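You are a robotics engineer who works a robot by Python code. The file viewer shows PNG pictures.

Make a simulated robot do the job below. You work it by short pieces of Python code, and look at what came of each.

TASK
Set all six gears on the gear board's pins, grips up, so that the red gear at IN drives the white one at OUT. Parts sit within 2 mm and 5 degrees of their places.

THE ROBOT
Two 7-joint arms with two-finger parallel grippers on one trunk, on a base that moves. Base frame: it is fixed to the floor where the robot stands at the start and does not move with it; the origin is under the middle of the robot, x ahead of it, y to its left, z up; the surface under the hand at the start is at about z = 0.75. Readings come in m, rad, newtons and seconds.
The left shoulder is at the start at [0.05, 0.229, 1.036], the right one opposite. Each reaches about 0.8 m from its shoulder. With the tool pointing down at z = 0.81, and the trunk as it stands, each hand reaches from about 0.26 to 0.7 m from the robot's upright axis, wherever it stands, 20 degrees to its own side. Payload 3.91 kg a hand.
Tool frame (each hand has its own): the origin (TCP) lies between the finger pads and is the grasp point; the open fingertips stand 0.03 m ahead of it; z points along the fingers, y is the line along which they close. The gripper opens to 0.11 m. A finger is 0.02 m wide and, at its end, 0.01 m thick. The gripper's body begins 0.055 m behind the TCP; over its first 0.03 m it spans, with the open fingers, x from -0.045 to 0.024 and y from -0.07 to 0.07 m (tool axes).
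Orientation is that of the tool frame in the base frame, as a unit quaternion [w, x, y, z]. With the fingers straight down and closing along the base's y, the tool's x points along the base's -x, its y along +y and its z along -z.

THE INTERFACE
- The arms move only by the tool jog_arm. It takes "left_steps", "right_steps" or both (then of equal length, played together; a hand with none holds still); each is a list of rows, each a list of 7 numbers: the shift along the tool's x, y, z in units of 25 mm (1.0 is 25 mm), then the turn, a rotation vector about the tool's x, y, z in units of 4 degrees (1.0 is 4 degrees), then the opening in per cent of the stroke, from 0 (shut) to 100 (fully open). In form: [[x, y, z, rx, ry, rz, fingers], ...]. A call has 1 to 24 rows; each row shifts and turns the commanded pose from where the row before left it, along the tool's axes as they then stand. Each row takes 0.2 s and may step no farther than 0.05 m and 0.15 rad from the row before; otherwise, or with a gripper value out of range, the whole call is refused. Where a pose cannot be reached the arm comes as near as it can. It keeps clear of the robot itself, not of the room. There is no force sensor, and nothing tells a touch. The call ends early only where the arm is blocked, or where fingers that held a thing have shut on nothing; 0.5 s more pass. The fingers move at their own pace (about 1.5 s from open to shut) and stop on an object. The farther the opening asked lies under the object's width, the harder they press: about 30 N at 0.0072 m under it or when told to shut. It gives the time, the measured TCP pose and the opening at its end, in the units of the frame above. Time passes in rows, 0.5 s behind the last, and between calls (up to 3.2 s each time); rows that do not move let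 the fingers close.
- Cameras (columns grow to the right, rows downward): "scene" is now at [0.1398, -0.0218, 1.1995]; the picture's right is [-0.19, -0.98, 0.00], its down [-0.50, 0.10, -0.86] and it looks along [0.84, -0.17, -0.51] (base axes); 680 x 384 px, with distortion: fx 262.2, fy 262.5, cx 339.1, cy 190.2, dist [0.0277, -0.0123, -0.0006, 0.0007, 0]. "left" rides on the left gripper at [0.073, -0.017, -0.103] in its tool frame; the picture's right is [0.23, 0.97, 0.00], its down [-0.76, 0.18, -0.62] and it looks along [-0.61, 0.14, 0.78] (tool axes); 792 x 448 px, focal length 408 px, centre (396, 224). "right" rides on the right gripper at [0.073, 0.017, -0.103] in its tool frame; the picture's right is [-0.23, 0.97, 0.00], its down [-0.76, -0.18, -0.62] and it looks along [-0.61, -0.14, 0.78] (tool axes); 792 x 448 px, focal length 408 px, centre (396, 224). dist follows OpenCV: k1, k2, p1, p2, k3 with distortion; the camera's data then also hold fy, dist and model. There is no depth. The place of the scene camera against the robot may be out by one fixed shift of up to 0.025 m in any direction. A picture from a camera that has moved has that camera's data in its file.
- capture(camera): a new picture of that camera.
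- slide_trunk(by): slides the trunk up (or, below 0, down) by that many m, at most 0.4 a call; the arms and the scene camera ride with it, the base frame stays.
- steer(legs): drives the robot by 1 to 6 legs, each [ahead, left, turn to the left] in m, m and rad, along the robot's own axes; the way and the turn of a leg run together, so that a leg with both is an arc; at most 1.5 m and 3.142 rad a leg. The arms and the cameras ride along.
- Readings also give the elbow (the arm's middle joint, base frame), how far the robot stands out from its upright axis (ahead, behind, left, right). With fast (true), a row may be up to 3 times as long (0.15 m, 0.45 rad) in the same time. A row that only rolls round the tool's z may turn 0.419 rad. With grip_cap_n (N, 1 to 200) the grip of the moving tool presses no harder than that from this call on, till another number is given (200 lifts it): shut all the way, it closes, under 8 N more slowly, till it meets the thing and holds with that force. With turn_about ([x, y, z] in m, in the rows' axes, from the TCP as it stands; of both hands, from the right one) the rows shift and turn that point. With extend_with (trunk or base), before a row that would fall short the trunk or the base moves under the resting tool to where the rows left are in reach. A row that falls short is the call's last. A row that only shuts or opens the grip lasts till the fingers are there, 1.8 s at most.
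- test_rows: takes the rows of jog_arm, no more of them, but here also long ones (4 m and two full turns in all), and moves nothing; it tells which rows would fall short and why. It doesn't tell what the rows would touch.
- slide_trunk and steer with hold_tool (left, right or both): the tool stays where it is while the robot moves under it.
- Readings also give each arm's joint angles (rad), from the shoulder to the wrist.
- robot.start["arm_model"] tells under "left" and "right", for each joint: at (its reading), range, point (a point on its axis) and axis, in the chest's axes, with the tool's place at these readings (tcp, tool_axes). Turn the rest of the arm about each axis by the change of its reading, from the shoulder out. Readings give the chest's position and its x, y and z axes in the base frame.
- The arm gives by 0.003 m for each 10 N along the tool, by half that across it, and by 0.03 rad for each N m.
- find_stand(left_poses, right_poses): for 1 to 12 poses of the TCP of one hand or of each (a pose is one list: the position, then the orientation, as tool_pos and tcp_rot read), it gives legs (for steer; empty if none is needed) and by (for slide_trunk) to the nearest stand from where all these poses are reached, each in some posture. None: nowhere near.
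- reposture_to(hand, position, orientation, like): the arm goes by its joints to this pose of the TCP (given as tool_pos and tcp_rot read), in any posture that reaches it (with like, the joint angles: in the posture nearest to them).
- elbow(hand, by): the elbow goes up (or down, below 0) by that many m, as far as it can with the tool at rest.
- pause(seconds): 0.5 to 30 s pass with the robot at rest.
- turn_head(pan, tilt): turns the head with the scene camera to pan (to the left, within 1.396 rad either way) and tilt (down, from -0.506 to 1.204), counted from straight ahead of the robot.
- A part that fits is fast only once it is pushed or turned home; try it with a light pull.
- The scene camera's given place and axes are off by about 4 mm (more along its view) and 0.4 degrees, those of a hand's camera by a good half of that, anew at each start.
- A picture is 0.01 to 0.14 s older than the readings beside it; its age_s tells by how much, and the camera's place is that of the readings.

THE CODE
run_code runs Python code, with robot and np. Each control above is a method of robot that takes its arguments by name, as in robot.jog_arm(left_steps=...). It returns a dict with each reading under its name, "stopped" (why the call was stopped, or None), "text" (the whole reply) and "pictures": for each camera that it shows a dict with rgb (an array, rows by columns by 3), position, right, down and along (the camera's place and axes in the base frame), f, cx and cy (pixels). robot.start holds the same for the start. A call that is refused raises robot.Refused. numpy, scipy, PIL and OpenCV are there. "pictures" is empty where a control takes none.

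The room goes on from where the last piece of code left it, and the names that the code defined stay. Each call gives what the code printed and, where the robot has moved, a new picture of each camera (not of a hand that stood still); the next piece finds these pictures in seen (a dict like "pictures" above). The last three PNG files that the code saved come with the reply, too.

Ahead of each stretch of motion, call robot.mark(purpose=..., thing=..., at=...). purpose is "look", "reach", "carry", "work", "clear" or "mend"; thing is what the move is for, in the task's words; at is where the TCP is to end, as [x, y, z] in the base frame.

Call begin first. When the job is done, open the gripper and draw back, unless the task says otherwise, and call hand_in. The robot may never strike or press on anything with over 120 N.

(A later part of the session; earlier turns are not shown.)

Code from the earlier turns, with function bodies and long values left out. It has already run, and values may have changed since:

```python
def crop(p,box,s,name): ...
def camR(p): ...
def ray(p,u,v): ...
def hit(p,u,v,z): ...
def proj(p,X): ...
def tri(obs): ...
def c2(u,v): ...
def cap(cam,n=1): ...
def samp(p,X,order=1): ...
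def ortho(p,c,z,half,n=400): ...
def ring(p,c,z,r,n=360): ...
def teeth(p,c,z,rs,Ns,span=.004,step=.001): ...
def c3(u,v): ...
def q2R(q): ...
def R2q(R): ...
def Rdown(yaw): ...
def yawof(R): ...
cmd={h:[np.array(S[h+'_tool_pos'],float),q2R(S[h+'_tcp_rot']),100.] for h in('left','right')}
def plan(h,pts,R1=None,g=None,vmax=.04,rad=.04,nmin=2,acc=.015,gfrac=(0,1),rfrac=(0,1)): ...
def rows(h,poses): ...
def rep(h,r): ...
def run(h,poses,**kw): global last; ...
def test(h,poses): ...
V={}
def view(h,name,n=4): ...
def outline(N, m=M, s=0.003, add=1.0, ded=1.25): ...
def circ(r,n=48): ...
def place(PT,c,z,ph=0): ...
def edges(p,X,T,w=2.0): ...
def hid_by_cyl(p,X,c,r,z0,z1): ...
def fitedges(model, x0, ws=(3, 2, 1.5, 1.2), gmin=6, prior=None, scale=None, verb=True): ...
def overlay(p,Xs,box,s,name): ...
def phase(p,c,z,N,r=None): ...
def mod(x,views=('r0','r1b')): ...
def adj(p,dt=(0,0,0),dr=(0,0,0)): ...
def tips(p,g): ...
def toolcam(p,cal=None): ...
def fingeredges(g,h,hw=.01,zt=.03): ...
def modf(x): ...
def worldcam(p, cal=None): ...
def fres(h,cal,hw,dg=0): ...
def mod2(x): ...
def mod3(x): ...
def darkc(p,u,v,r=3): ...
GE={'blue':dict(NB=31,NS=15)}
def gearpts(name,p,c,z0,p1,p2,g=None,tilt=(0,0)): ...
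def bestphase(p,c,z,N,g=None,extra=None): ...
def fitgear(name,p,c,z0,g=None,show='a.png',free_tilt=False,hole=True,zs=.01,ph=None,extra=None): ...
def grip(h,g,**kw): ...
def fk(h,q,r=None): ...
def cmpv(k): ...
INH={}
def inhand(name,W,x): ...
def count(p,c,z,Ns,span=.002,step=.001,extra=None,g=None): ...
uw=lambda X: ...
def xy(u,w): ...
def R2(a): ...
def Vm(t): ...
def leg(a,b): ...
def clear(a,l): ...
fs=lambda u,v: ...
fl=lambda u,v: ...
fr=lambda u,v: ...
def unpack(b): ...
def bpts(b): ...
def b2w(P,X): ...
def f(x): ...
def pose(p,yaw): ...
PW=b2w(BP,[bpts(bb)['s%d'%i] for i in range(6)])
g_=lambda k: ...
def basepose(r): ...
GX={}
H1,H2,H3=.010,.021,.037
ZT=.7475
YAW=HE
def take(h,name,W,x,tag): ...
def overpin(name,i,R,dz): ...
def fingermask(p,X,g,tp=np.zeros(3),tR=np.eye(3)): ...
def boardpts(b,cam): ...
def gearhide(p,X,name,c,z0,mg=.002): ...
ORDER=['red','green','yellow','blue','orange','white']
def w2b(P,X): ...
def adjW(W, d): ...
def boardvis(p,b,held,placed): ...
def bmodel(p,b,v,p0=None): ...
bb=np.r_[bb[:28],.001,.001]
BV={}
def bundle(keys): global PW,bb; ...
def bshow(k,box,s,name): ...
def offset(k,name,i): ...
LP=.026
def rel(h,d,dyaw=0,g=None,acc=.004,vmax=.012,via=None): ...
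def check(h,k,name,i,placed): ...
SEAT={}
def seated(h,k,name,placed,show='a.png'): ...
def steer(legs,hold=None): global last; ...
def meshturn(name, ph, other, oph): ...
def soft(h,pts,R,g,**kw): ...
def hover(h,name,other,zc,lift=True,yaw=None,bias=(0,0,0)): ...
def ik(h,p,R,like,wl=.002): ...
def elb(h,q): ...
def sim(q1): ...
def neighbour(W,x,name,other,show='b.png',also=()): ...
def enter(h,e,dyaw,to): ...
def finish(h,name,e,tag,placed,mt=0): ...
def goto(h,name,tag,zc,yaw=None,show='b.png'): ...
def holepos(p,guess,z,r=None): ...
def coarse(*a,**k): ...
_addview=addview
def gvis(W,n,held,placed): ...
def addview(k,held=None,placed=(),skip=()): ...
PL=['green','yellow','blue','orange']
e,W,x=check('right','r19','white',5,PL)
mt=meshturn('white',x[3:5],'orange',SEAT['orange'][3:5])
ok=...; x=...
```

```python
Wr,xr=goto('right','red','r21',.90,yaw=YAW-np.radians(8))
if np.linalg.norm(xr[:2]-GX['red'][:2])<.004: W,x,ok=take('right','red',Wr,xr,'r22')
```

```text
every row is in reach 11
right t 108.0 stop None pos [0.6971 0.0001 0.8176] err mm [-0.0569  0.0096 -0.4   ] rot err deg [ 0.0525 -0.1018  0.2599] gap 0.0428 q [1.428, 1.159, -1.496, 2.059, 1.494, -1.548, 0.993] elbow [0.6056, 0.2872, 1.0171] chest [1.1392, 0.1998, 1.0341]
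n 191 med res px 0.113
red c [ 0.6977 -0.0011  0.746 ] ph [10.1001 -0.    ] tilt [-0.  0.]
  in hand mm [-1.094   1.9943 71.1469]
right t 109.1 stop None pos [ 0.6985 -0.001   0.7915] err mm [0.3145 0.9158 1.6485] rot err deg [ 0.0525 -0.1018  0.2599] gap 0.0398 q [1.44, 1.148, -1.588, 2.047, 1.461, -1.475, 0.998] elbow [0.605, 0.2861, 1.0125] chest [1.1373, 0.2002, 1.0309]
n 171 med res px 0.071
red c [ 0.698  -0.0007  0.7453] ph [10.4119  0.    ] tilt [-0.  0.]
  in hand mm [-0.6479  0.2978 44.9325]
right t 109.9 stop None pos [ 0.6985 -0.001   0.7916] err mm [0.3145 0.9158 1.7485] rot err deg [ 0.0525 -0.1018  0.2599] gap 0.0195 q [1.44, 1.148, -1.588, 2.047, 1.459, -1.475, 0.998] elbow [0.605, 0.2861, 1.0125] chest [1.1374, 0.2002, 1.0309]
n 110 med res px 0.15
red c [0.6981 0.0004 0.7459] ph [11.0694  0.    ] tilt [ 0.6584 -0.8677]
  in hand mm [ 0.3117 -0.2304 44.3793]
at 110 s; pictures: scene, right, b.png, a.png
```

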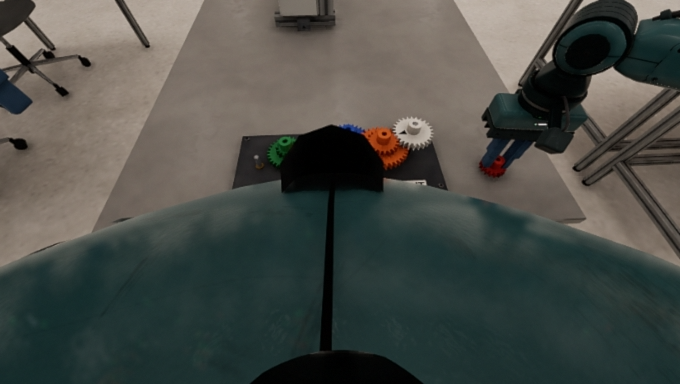

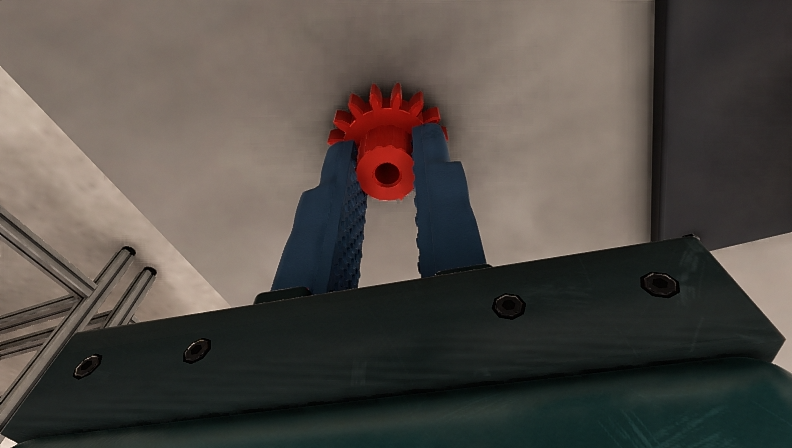

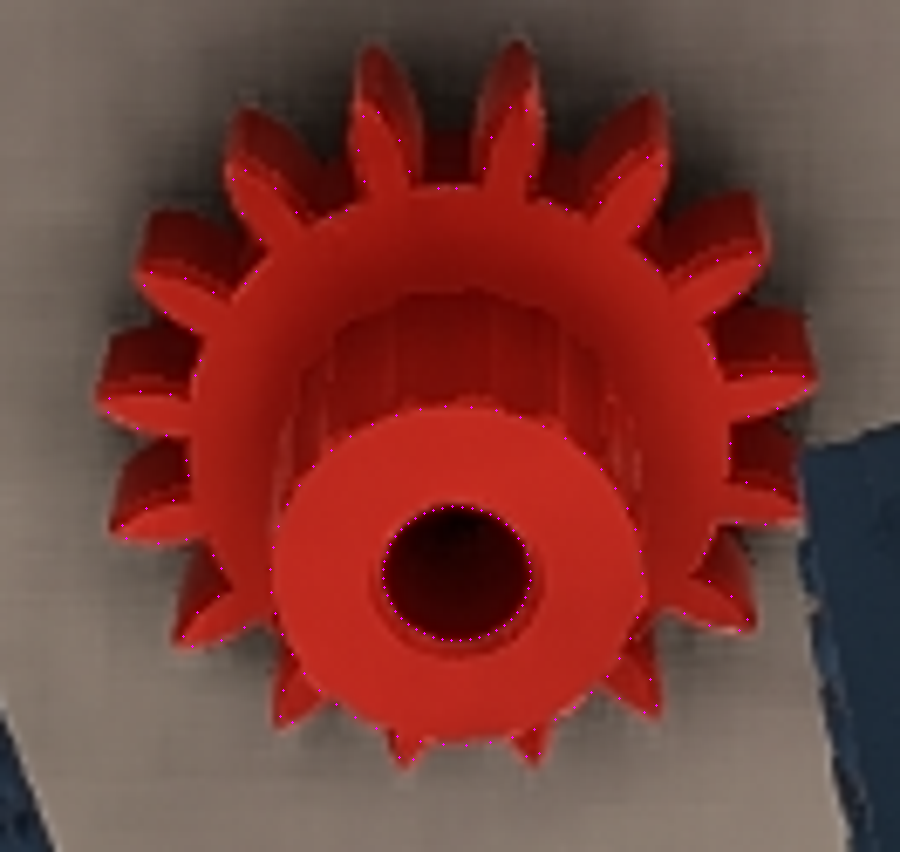

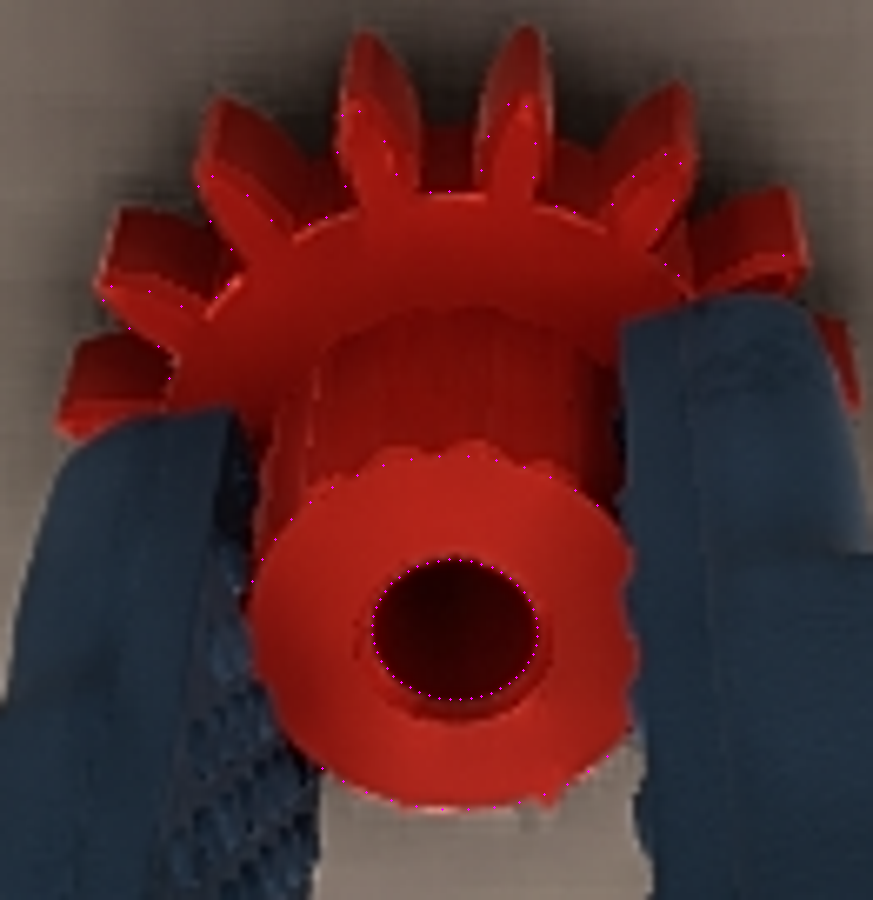

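```python
x=fitgear('red',W,x,.7466,.021,show=None,zs=.00003); inhand('red',W,x)
PL=['green','yellow','blue','orange','white']
view('left','l25'); WL=addview('l25',None,PL); xg=fitgear('green',WL,PW[1],PW[1][2],None,hole=False,show=None,zs=.0001,extra=gvis(WL,'green',None,PL)[0]); print((xg[:3]-PW[1])*1e3); SEAT['green']=xg
def check(h,k,name,i,placed):
    view(h,k); W=addview(k,name,placed); c=W['ep']+W['eR']@INH[name]['d']
    x=fitgear(name,W,c,c[2],.021,show=None,hole=False,ph=INH[name]['ph']+yawof(W['eR']),zs=.00003); inhand(name,W,x)
    return offset(k,name,i),W,x
if hover('right','red','green',.91,yaw=YAW-np.radians(6)):
    e,W,x=check('right','r23','red',0,PL); bshow('r23',(0,0,792,300),2,'a.png'); mt=neighbour(W,x,'red','green',also=['yellow'])
    crop(view('left','l26'),(0,0,250,200),5,'c.png')
```

```text
n 110 med res px 0.012
red c [0.6981 0.0003 0.7466] ph [10.5544 -0.    ] tilt [ 0. -0.]
  in hand mm [ 0.229  -0.261  43.7196]
n 92 med res px 0.23
l25 shift mm [ 0.246   1.986  -0.4456] turn deg [-0.848   0.2395 -0.554 ]
n 367 med res px 0.179
l25 with gears ['green'] [-1.3327  4.6484 -1.3219] [-0.0915 -0.1826  0.5644] [[-0.18, -0.03]]
n 286 med res px 0.113
green c [ 1.0084 -0.2092  0.7592] ph [ 8.5761 21.4702] tilt [-0. -0.]
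  in hand mm [-129.0112 -273.9957  224.13  ]
[-0.2012 -0.0382  0.0018]
every row is in reach 19 -8.168426125739856
right t 114.0 stop None pos [ 1.0629 -0.2132  0.8355] err mm [-0.7046 -0.6907  0.5741] rot err deg [ 0.2037  0.1048 -0.0839] gap 0.0195 q [1.566, -0.176, -1.593, 1.312, 1.571, -1.553, 1.59] elbow [0.8316, -0.026, 1.0312] chest [1.1393, 0.2001, 1.0332]
n 46 med res px 0.112
r23 shift mm [ 0.226  -0.2513 -0.5395] turn deg [-0.4939  0.3185  0.3439]
n 757 med res px 0.245
r23 with gears ['green', 'yellow', 'blue', 'orange'] [ 0.2481 -0.4363  0.0323] [0.119  0.0321 0.3593] [[-0.13, -0.02], [-0.4, 0.05], [-0.37, -0.02], [-0.17, 0.22]]
n 107 med res px 0.012
red c [ 1.0633 -0.2127  0.7911] ph [10.5096 -0.1484] tilt [ 0. -0.]
  in hand mm [ 0.1574 -0.1429 43.7196]
bore - seat mm [-0.1852 -0.5666 31.8505] tool axes [ -0.4803   0.0135 -31.8525] tool tilt deg [-0.1465  0.3003]
n 73 med res px 0.0
green c [ 1.0084 -0.2092  0.7592] ph [ 8.4393 21.4521] tilt [ 0. -0.]
  in hand mm [-28.7949 -46.8416  75.7595]
 neighbour off [-0.213  -0.0127 -0.0309] was [ 8.5761 21.4702]
mesh turn -0.09981011574887642 by memory -0.33932750448205456
at 114 s; pictures: scene, right, a.png, b.png, c.png
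```

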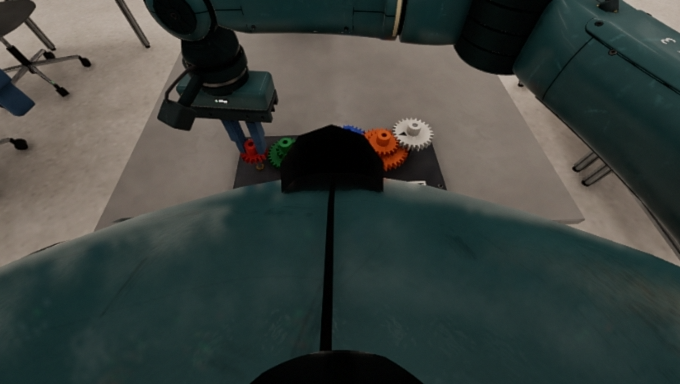

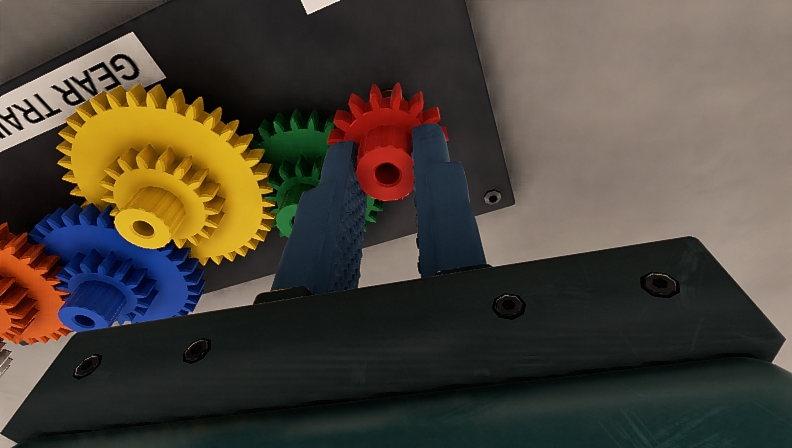

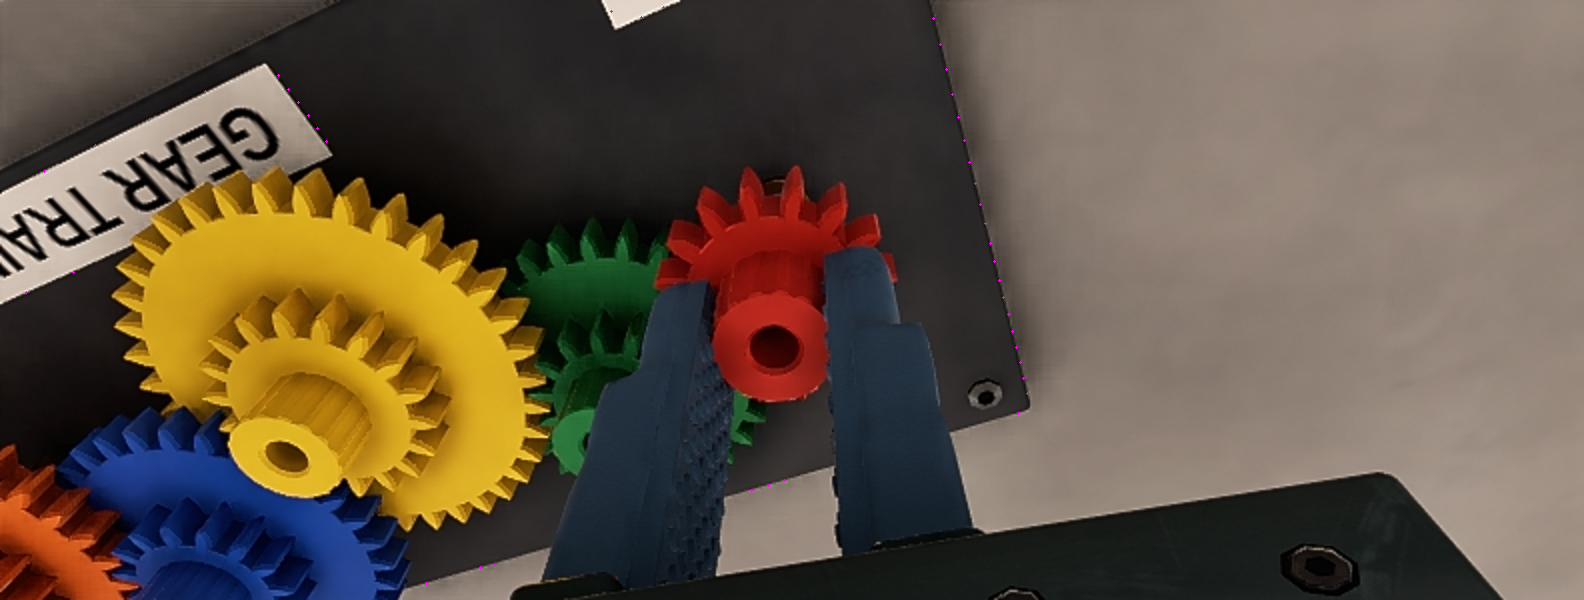

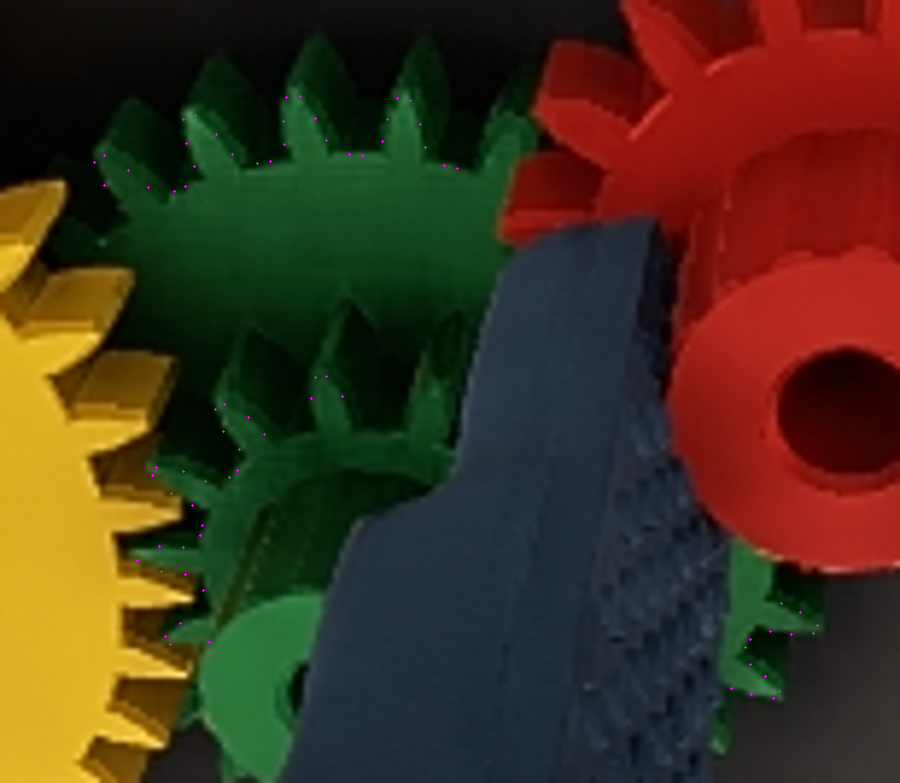

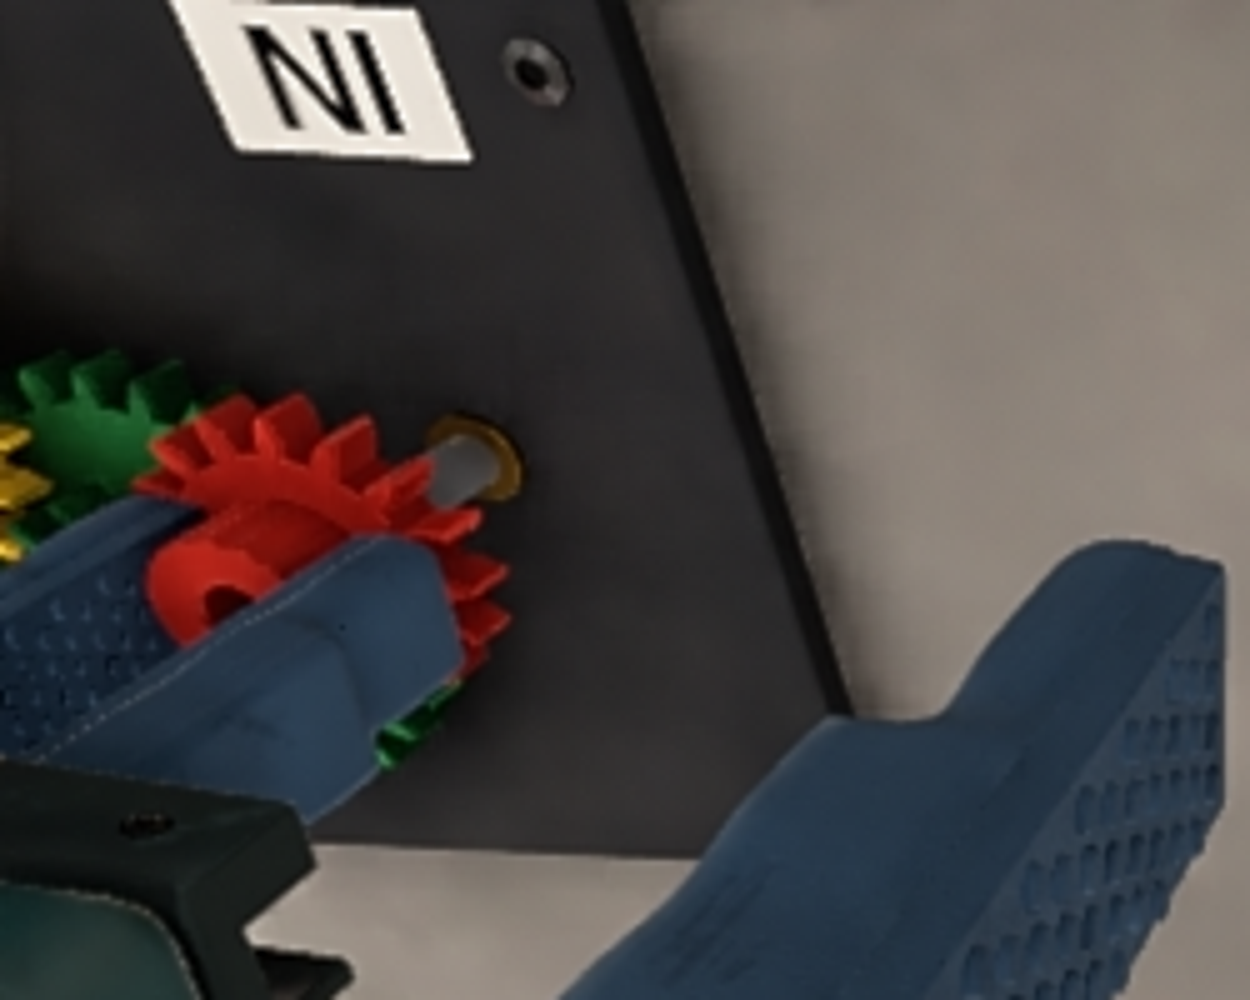

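```python
enter('right',e,0,.019); e,W,x=check('right','r24','red',0,PL); mt=meshturn('red',x[3:5],'green',SEAT['green'][3:5]); print(np.degrees(mt))
if e[2]<.0215 and np.linalg.norm(e[:2])<.001 and abs(mt)<.03:
    rel('right',[-e[0]*.5,-e[1]*.5,-e[2]-.0005],acc=.004,vmax=.006); e,W,x=check('right','r25','red',0,PL)
crop(view('left','l27'),(0,0,250,200),5,'c.png')
```

```text
right t 115.2 stop None pos [ 1.0644 -0.2135  0.8212] err mm [ 0.638  -1.4723 -0.8753] rot err deg [ 0.0495  0.1543 -0.1858] gap 0.0195 q [1.543, -0.178, -1.611, 1.309, 1.553, -1.534, 1.588] elbow [0.8281, -0.0276, 1.0241] chest [1.1393, 0.2002, 1.0332]
n 40 med res px 0.11
r24 shift mm [-0.5519  0.2643 -0.0287] turn deg [-0.3235  0.1755  0.3462]
n 626 med res px 0.248
r24 with gears ['green', 'yellow', 'blue'] [-0.2964 -0.3534  0.3972] [0.3108 0.1121 0.042 ] [[0.04, -0.26], [-0.02, -0.03], [-0.24, 0.28]]
n 108 med res px 0.014
red c [ 1.0638 -0.2135  0.7776] ph [10.1118 -0.5312] tilt [ 0. -0.]
  in hand mm [ 0.1241 -0.0812 43.72  ]
bore - seat mm [ 0.2592 -1.3166 18.3501] tool axes [ -0.8525   0.8354 -18.3603] tool tilt deg [-0.2443  0.427 ]
0.05846589173259486
at 115 s; pictures: scene, right, c.png
```

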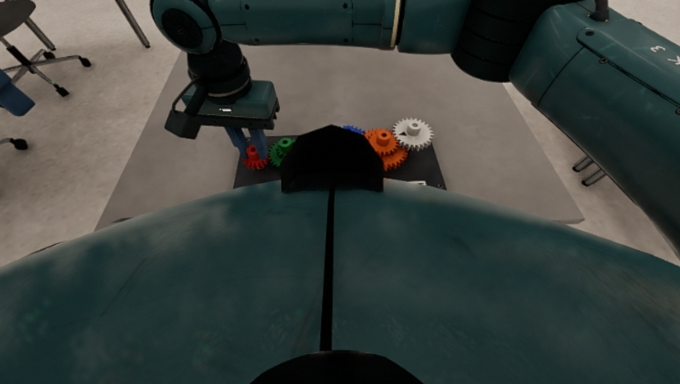

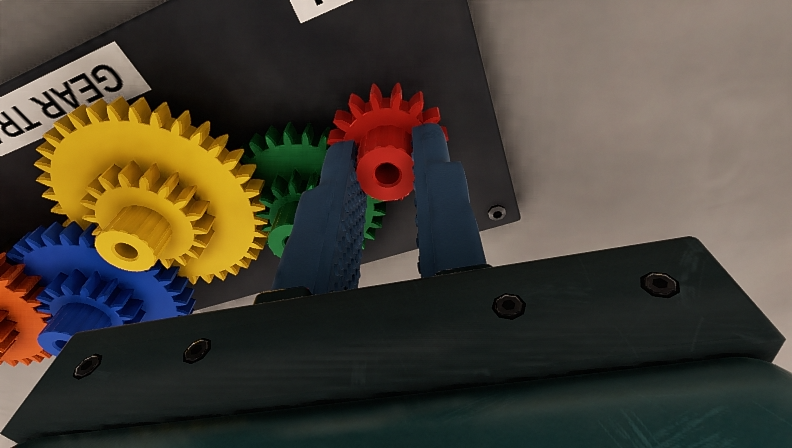

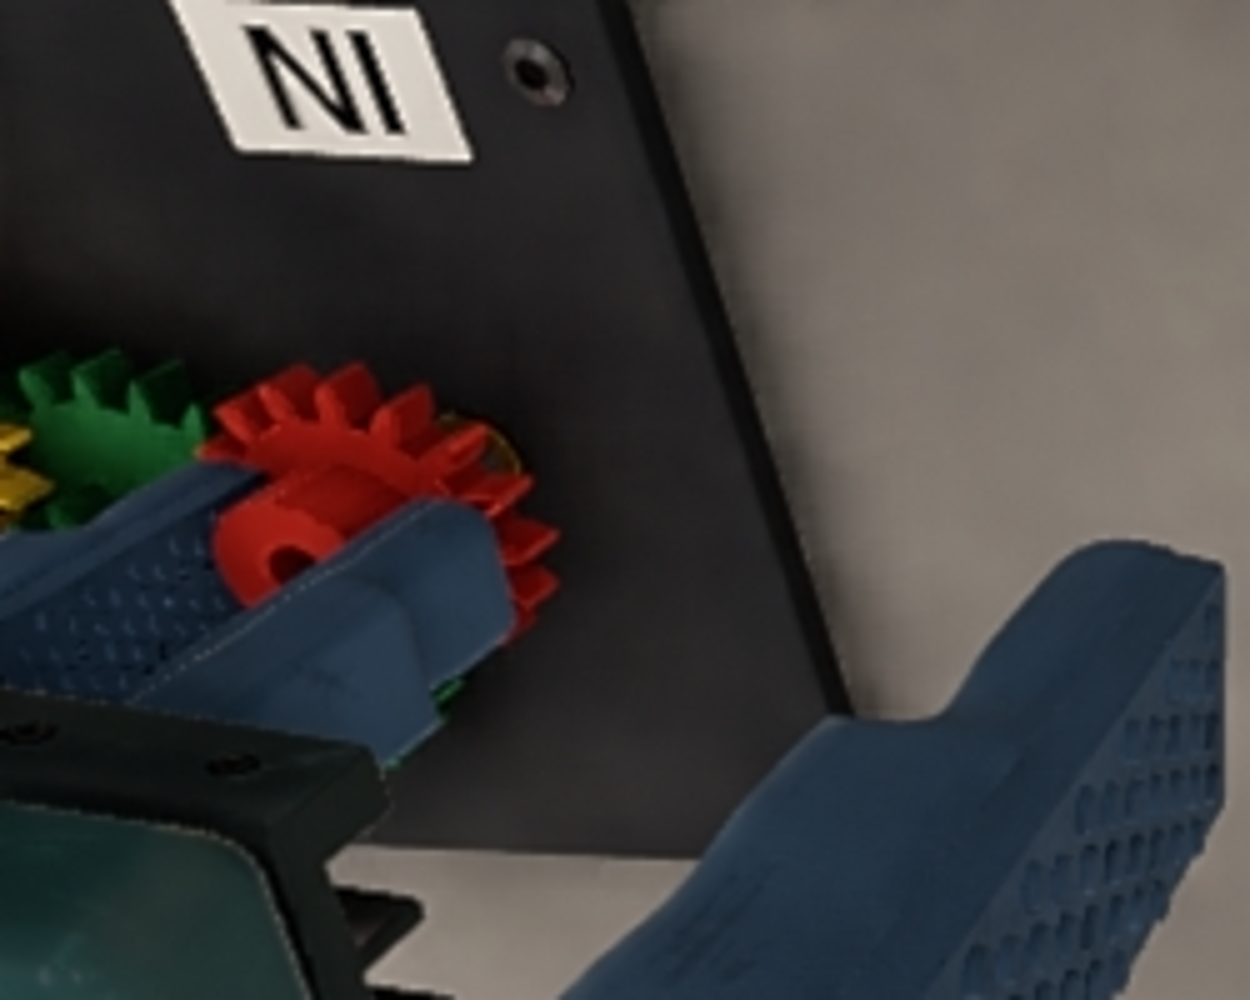

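```python
rel('right',[-.0001,.0003,-e[2]-.0005],acc=.004,vmax=.006); e,W,x=check('right','r25','red',0,PL)
if e[2]<.002:
    robot.mark(purpose='clear',thing='red gear',at=[float(v) for v in cmd['right'][0]+[0,0,.1]])
    grip('right',31); x=seated('right','r26','red',PL+['red'])
crop(view('left','l28'),(0,0,250,200),5,'c.png')
```

```text
right t 116.4 stop None pos [ 1.0635 -0.2125  0.8024] err mm [-0.162  -0.7723 -0.8252] rot err deg [-0.2067  0.1514 -0.1858] gap 0.0195 q [1.51, -0.176, -1.635, 1.309, 1.522, -1.506, 1.592] elbow [0.8272, -0.026, 1.0158] chest [1.1392, 0.2, 1.0332]
n 51 med res px 0.259
r25 shift mm [ 0.4888 -0.4569  0.8551] turn deg [-0.0497 -0.563   0.299 ]
n 527 med res px 0.274
r25 with gears ['green', 'yellow', 'blue'] [ 0.4242 -0.225   0.7258] [0.427  0.0099 0.3369] [[-0.02, 0.04], [-0.35, 0.0], [-0.3, 0.0]]
n 108 med res px 0.022
red c [ 1.0634 -0.2122  0.7584] ph [10.5005 -0.2497] tilt [-0. -0.]
  in hand mm [ 0.1923 -0.1176 43.7216]
bore - seat mm [-0.093  -0.0593 -0.7733] tool axes [-0.1041 -0.0365  0.7733] tool tilt deg [-0.2166  0.3239]
right t 117.0 stop None pos [ 1.0639 -0.212   0.8023] err mm [ 0.238  -0.2723 -0.9252] rot err deg [-0.2067  0.1514 -0.1858] gap 0.0345 q [1.508, -0.176, -1.635, 1.311, 1.522, -1.506, 1.593] elbow [0.8272, -0.026, 1.0158] chest [1.1393, 0.2002, 1.0331]
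n 30 med res px 0.117
r26 shift mm [ 0.0566 -0.5999 -0.5789] turn deg [0.0319 1.0245 0.2137]
n 480 med res px 0.234
r26 with gears ['green', 'yellow', 'blue'] [ 0.3137 -0.2459  0.482 ] [0.4308 0.0739 0.3114] [[0.07, 0.17], [-0.18, -0.03], [-0.19, 0.02]]
n 144 med res px 0.163
red c [ 1.0624 -0.2128  0.7565] ph [ 9.3849 -0.    ] tilt [0.3637 0.5893]
  in hand mm [-1.4092 -0.5991 45.2409]
off seat mm [-1.1616 -0.6169 -2.6802]
at 117 s; pictures: scene, right, a.png, c.png
```

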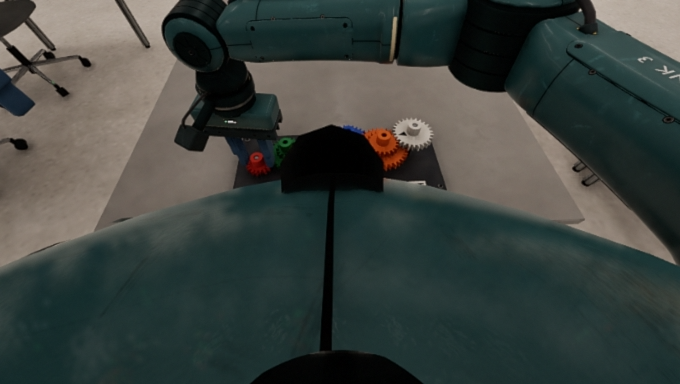

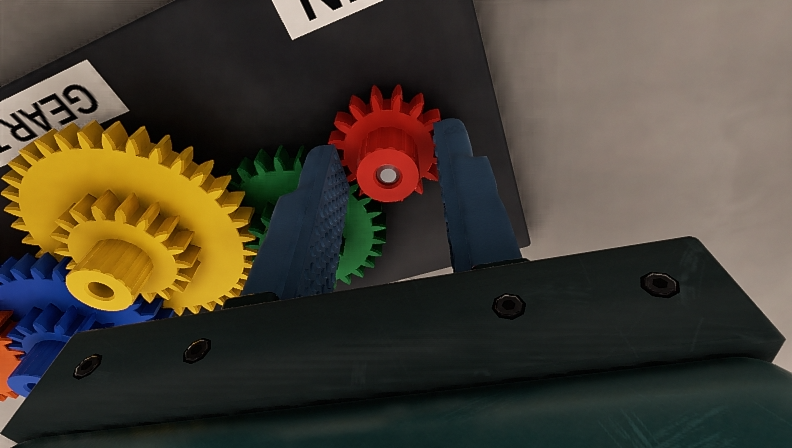

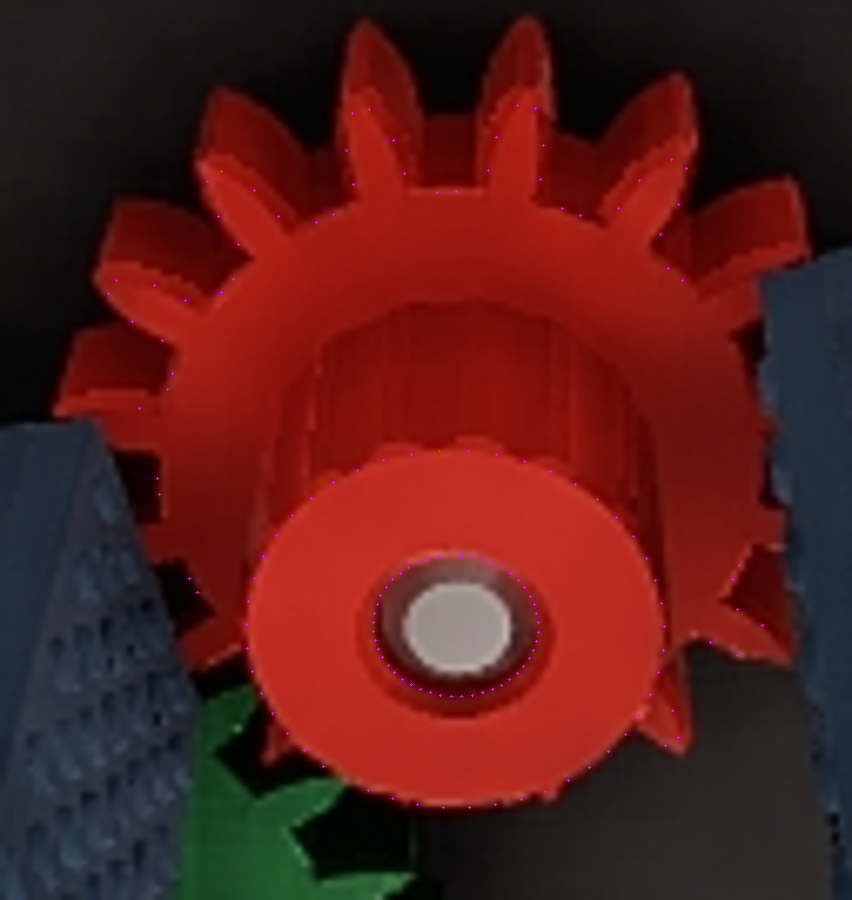

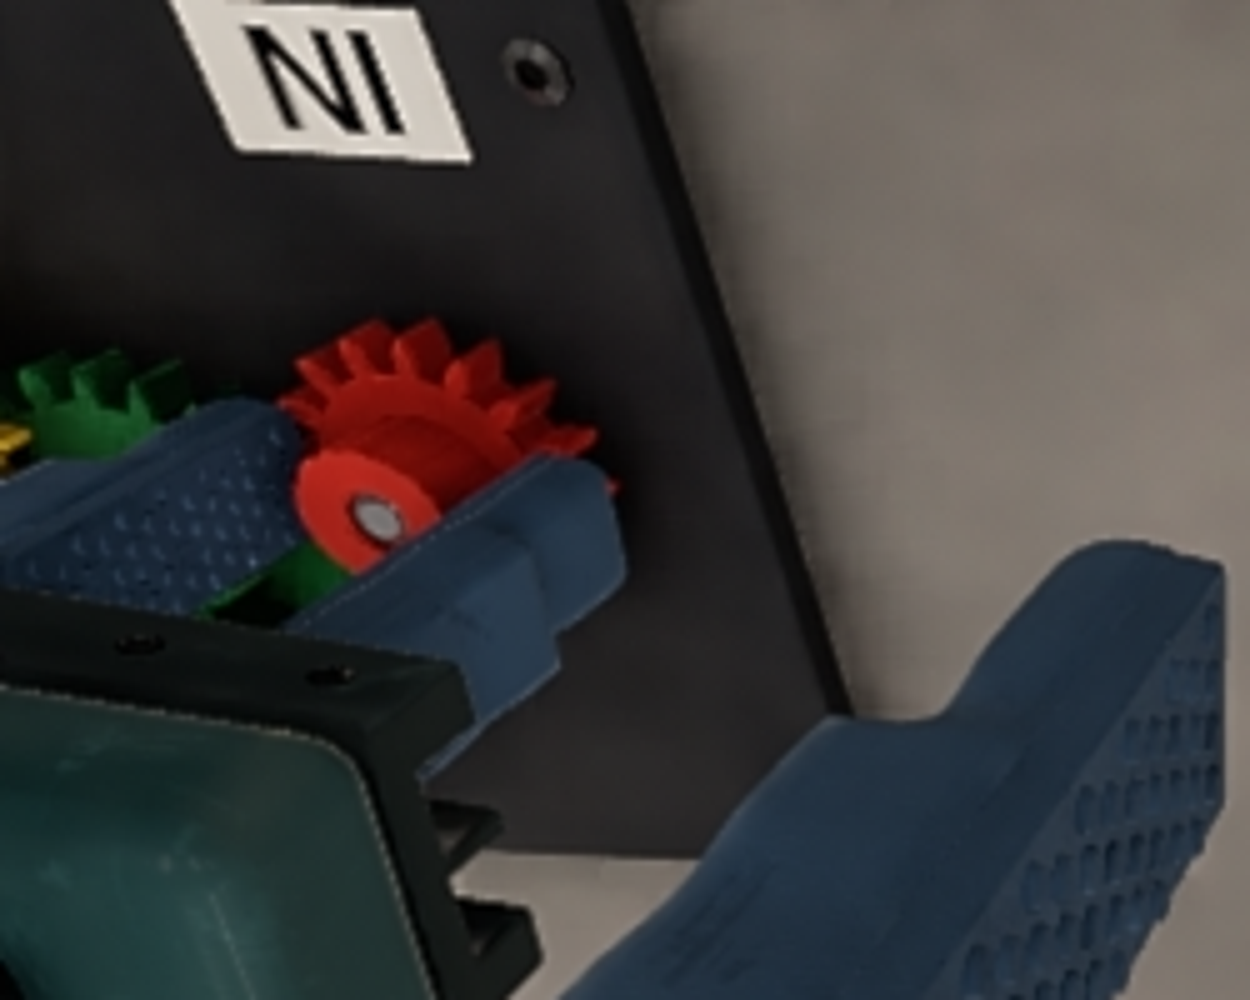

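```python
p0=cmd['right'][0]; PK=np.r_[xy(.40,.105),.99]
ps=plan('right',[[*p0[:2],.92],PK],Rdown(YAW+np.radians(5)),100,rad=.05,acc=.012,gfrac=(.3,1),rfrac=(.25,1))
t=robot.test_rows(right_steps=rows('right',ps))['text']; print(t,len(ps)); assert 'every row' in t
robot.mark(purpose='clear',thing='red gear',at=[float(v) for v in PK]); run('right',ps)
view('right','r27',6); view('left','l29',6)
WR=addview('r27',None,ORDER,skip=['red']); WL=addview('l29',None,ORDER,skip=['red'])
FIN={}
for n in ORDER:
    i=ORDER.index(n); ex,g=gvis(WR,n,None,ORDER); FIN[n]=x=fitgear(n,WR,PW[i],PW[i][2],g,hole=False,show=None,free_tilt=True,extra=ex); print('   OFF',((x[:3]-PW[i])*1e3).round(2))
print([round(float(np.degrees(meshturn(a,FIN[a][3:5],b,FIN[b][3:5]))),2) for a,b in zip(ORDER[1:],ORDER[:-1])])
crop(WR,(130,0,660,170),3,'a.png'); crop(WL,(0,0,200,180),5,'b.png')
```

```text
every row is in reach 9
right t 119.3 stop None pos [ 0.9542 -0.1279  0.9919] err mm [ 1.8378 -0.2626  1.9   ] rot err deg [-0.0323  0.2542 -0.0409] gap 0.11 q [1.834, 0.255, -1.386, 1.723, 1.866, -1.775, 1.393] elbow [0.7171, 0.0463, 1.1161] chest [1.1393, 0.2001, 1.0331]
n 81 med res px 0.101
r27 shift mm [-0.8262 -0.2253  1.0218] turn deg [ 0.0731 -0.0739  0.4332]
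n 1847 med res px 0.179
r27 with gears ['green', 'yellow', 'blue', 'orange', 'white'] [-0.335  -0.9192  0.8115] [ 0.2158 -0.0193  0.3642] [[-0.0, 0.02], [-0.21, 0.02], [-0.13, -0.02], [-0.2, -0.11], [-0.17, -0.07]]
n 35 med res px 0.148
l29 shift mm [ 1.5313  2.2525 -0.6752] turn deg [-0.082   0.0003  0.124 ]
n 292 med res px 0.2
l29 with gears ['green'] [ 0.6208  1.8804 -1.5965] [-0.1857  0.0829 -0.0409] [[0.2, -0.05]]
n 181 med res px 0.165
red c [ 1.0637 -0.2122  0.7593] ph [9.8875 0.    ] tilt [-0.5894 -0.3332]
  in hand mm [-37.0425 135.1786 232.8367]
   OFF [ 0.18 -0.05  0.12]
n 312 med res px 0.149
green c [ 1.0086 -0.2094  0.7586] ph [ 8.2388 21.2022] tilt [-0.0206  0.055 ]
  in hand mm [-55.1744  83.1046 233.7288]
   OFF [ 0.01 -0.27 -0.62]
n 373 med res px 0.184
yellow c [ 0.9711 -0.1592  0.7704] ph [3.0469 2.9881] tilt [-0.0428  0.1214]
  in hand mm [-22.6856  29.4034 222.1963]
   OFF [-0.25  0.08  0.25]
n 356 med res px 0.2
blue c [ 0.9101 -0.1601  0.7818] ph [ 4.809  21.1475] tilt [-0.0997  0.0268]
  in hand mm [-46.3979 -26.8021 210.9581]
   OFF [0.06 0.15 0.72]
n 447 med res px 0.182
orange c [ 0.8715 -0.1126  0.7923] ph [2.213 8.524] tilt [0.0584 0.2207]
  in hand mm [-16.9087 -80.498  200.6722]
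   OFF [-0.15 -0.05  0.33]
n 273 med res px 0.191
white c [ 0.8142 -0.1055  0.8029] ph [ 0.5954 -0.    ] tilt [-0.094  0.506]
  in hand mm [ -31.8418 -136.3487  190.2067]
   OFF [-0.3  -0.11  0.04]
[0.5, -0.25, 0.68, -0.52, 0.95]
at 119 s; pictures: scene, right, a.png, b.png
```

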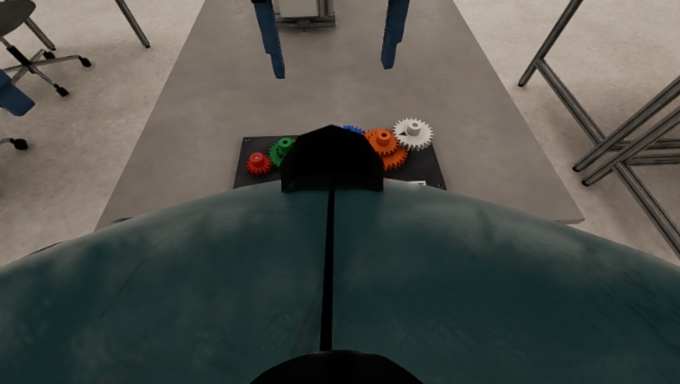

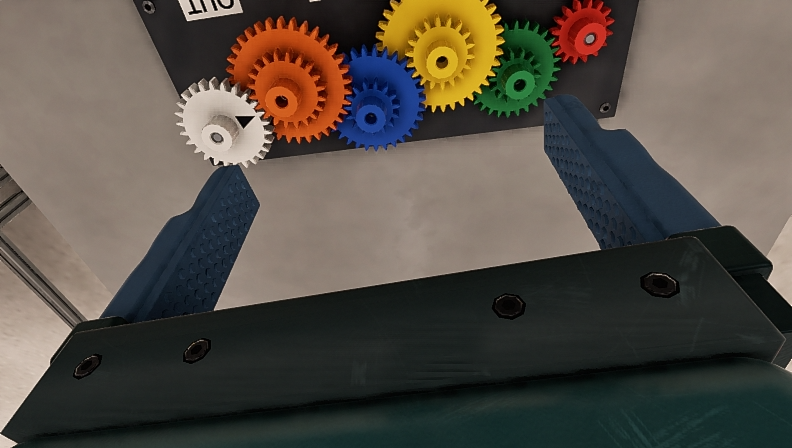

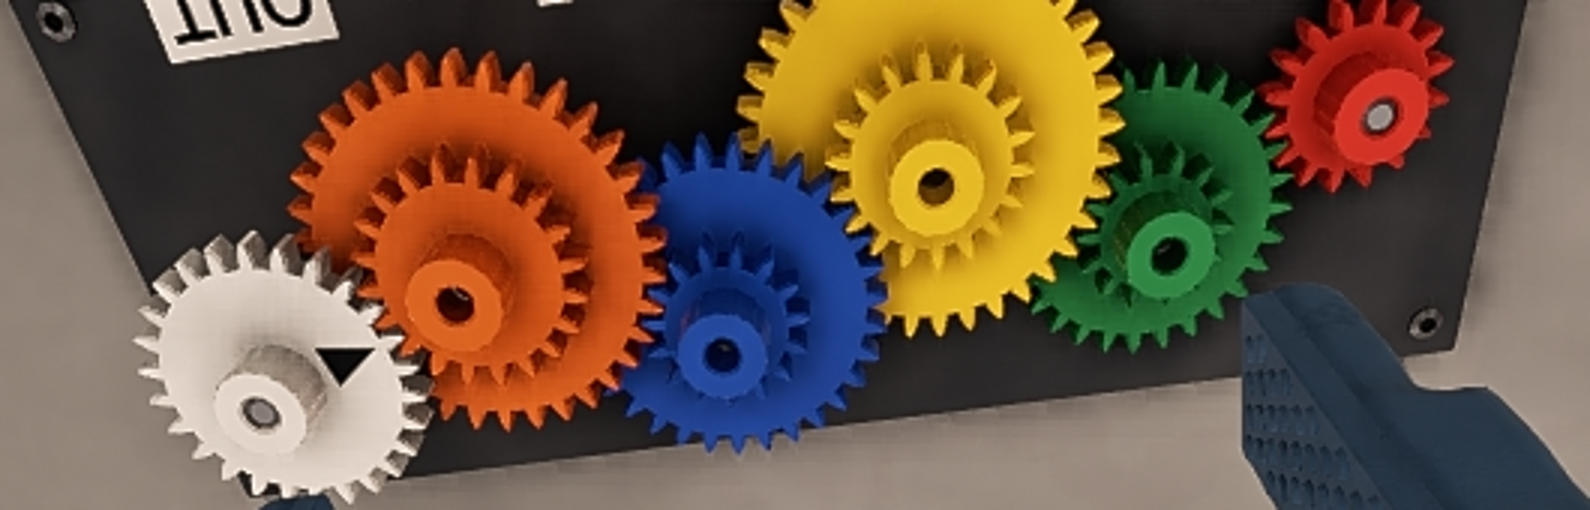

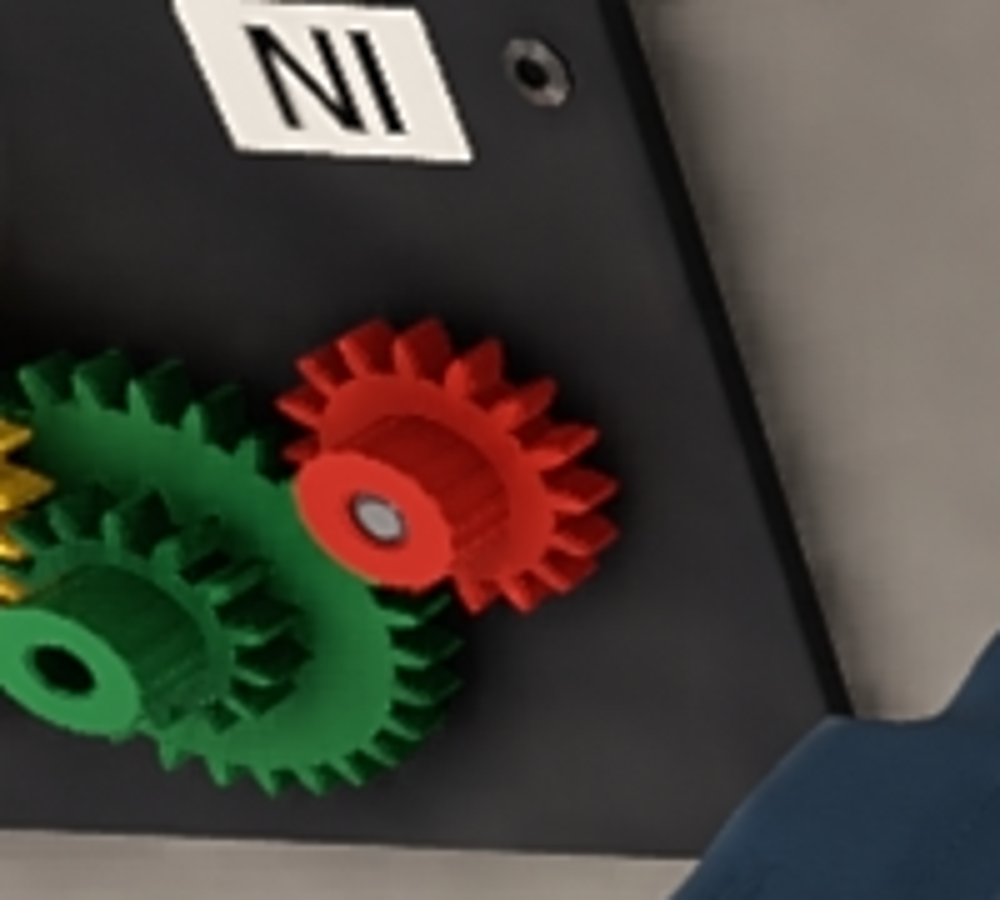

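Request:
hand_in()

```text
Handed in.
```

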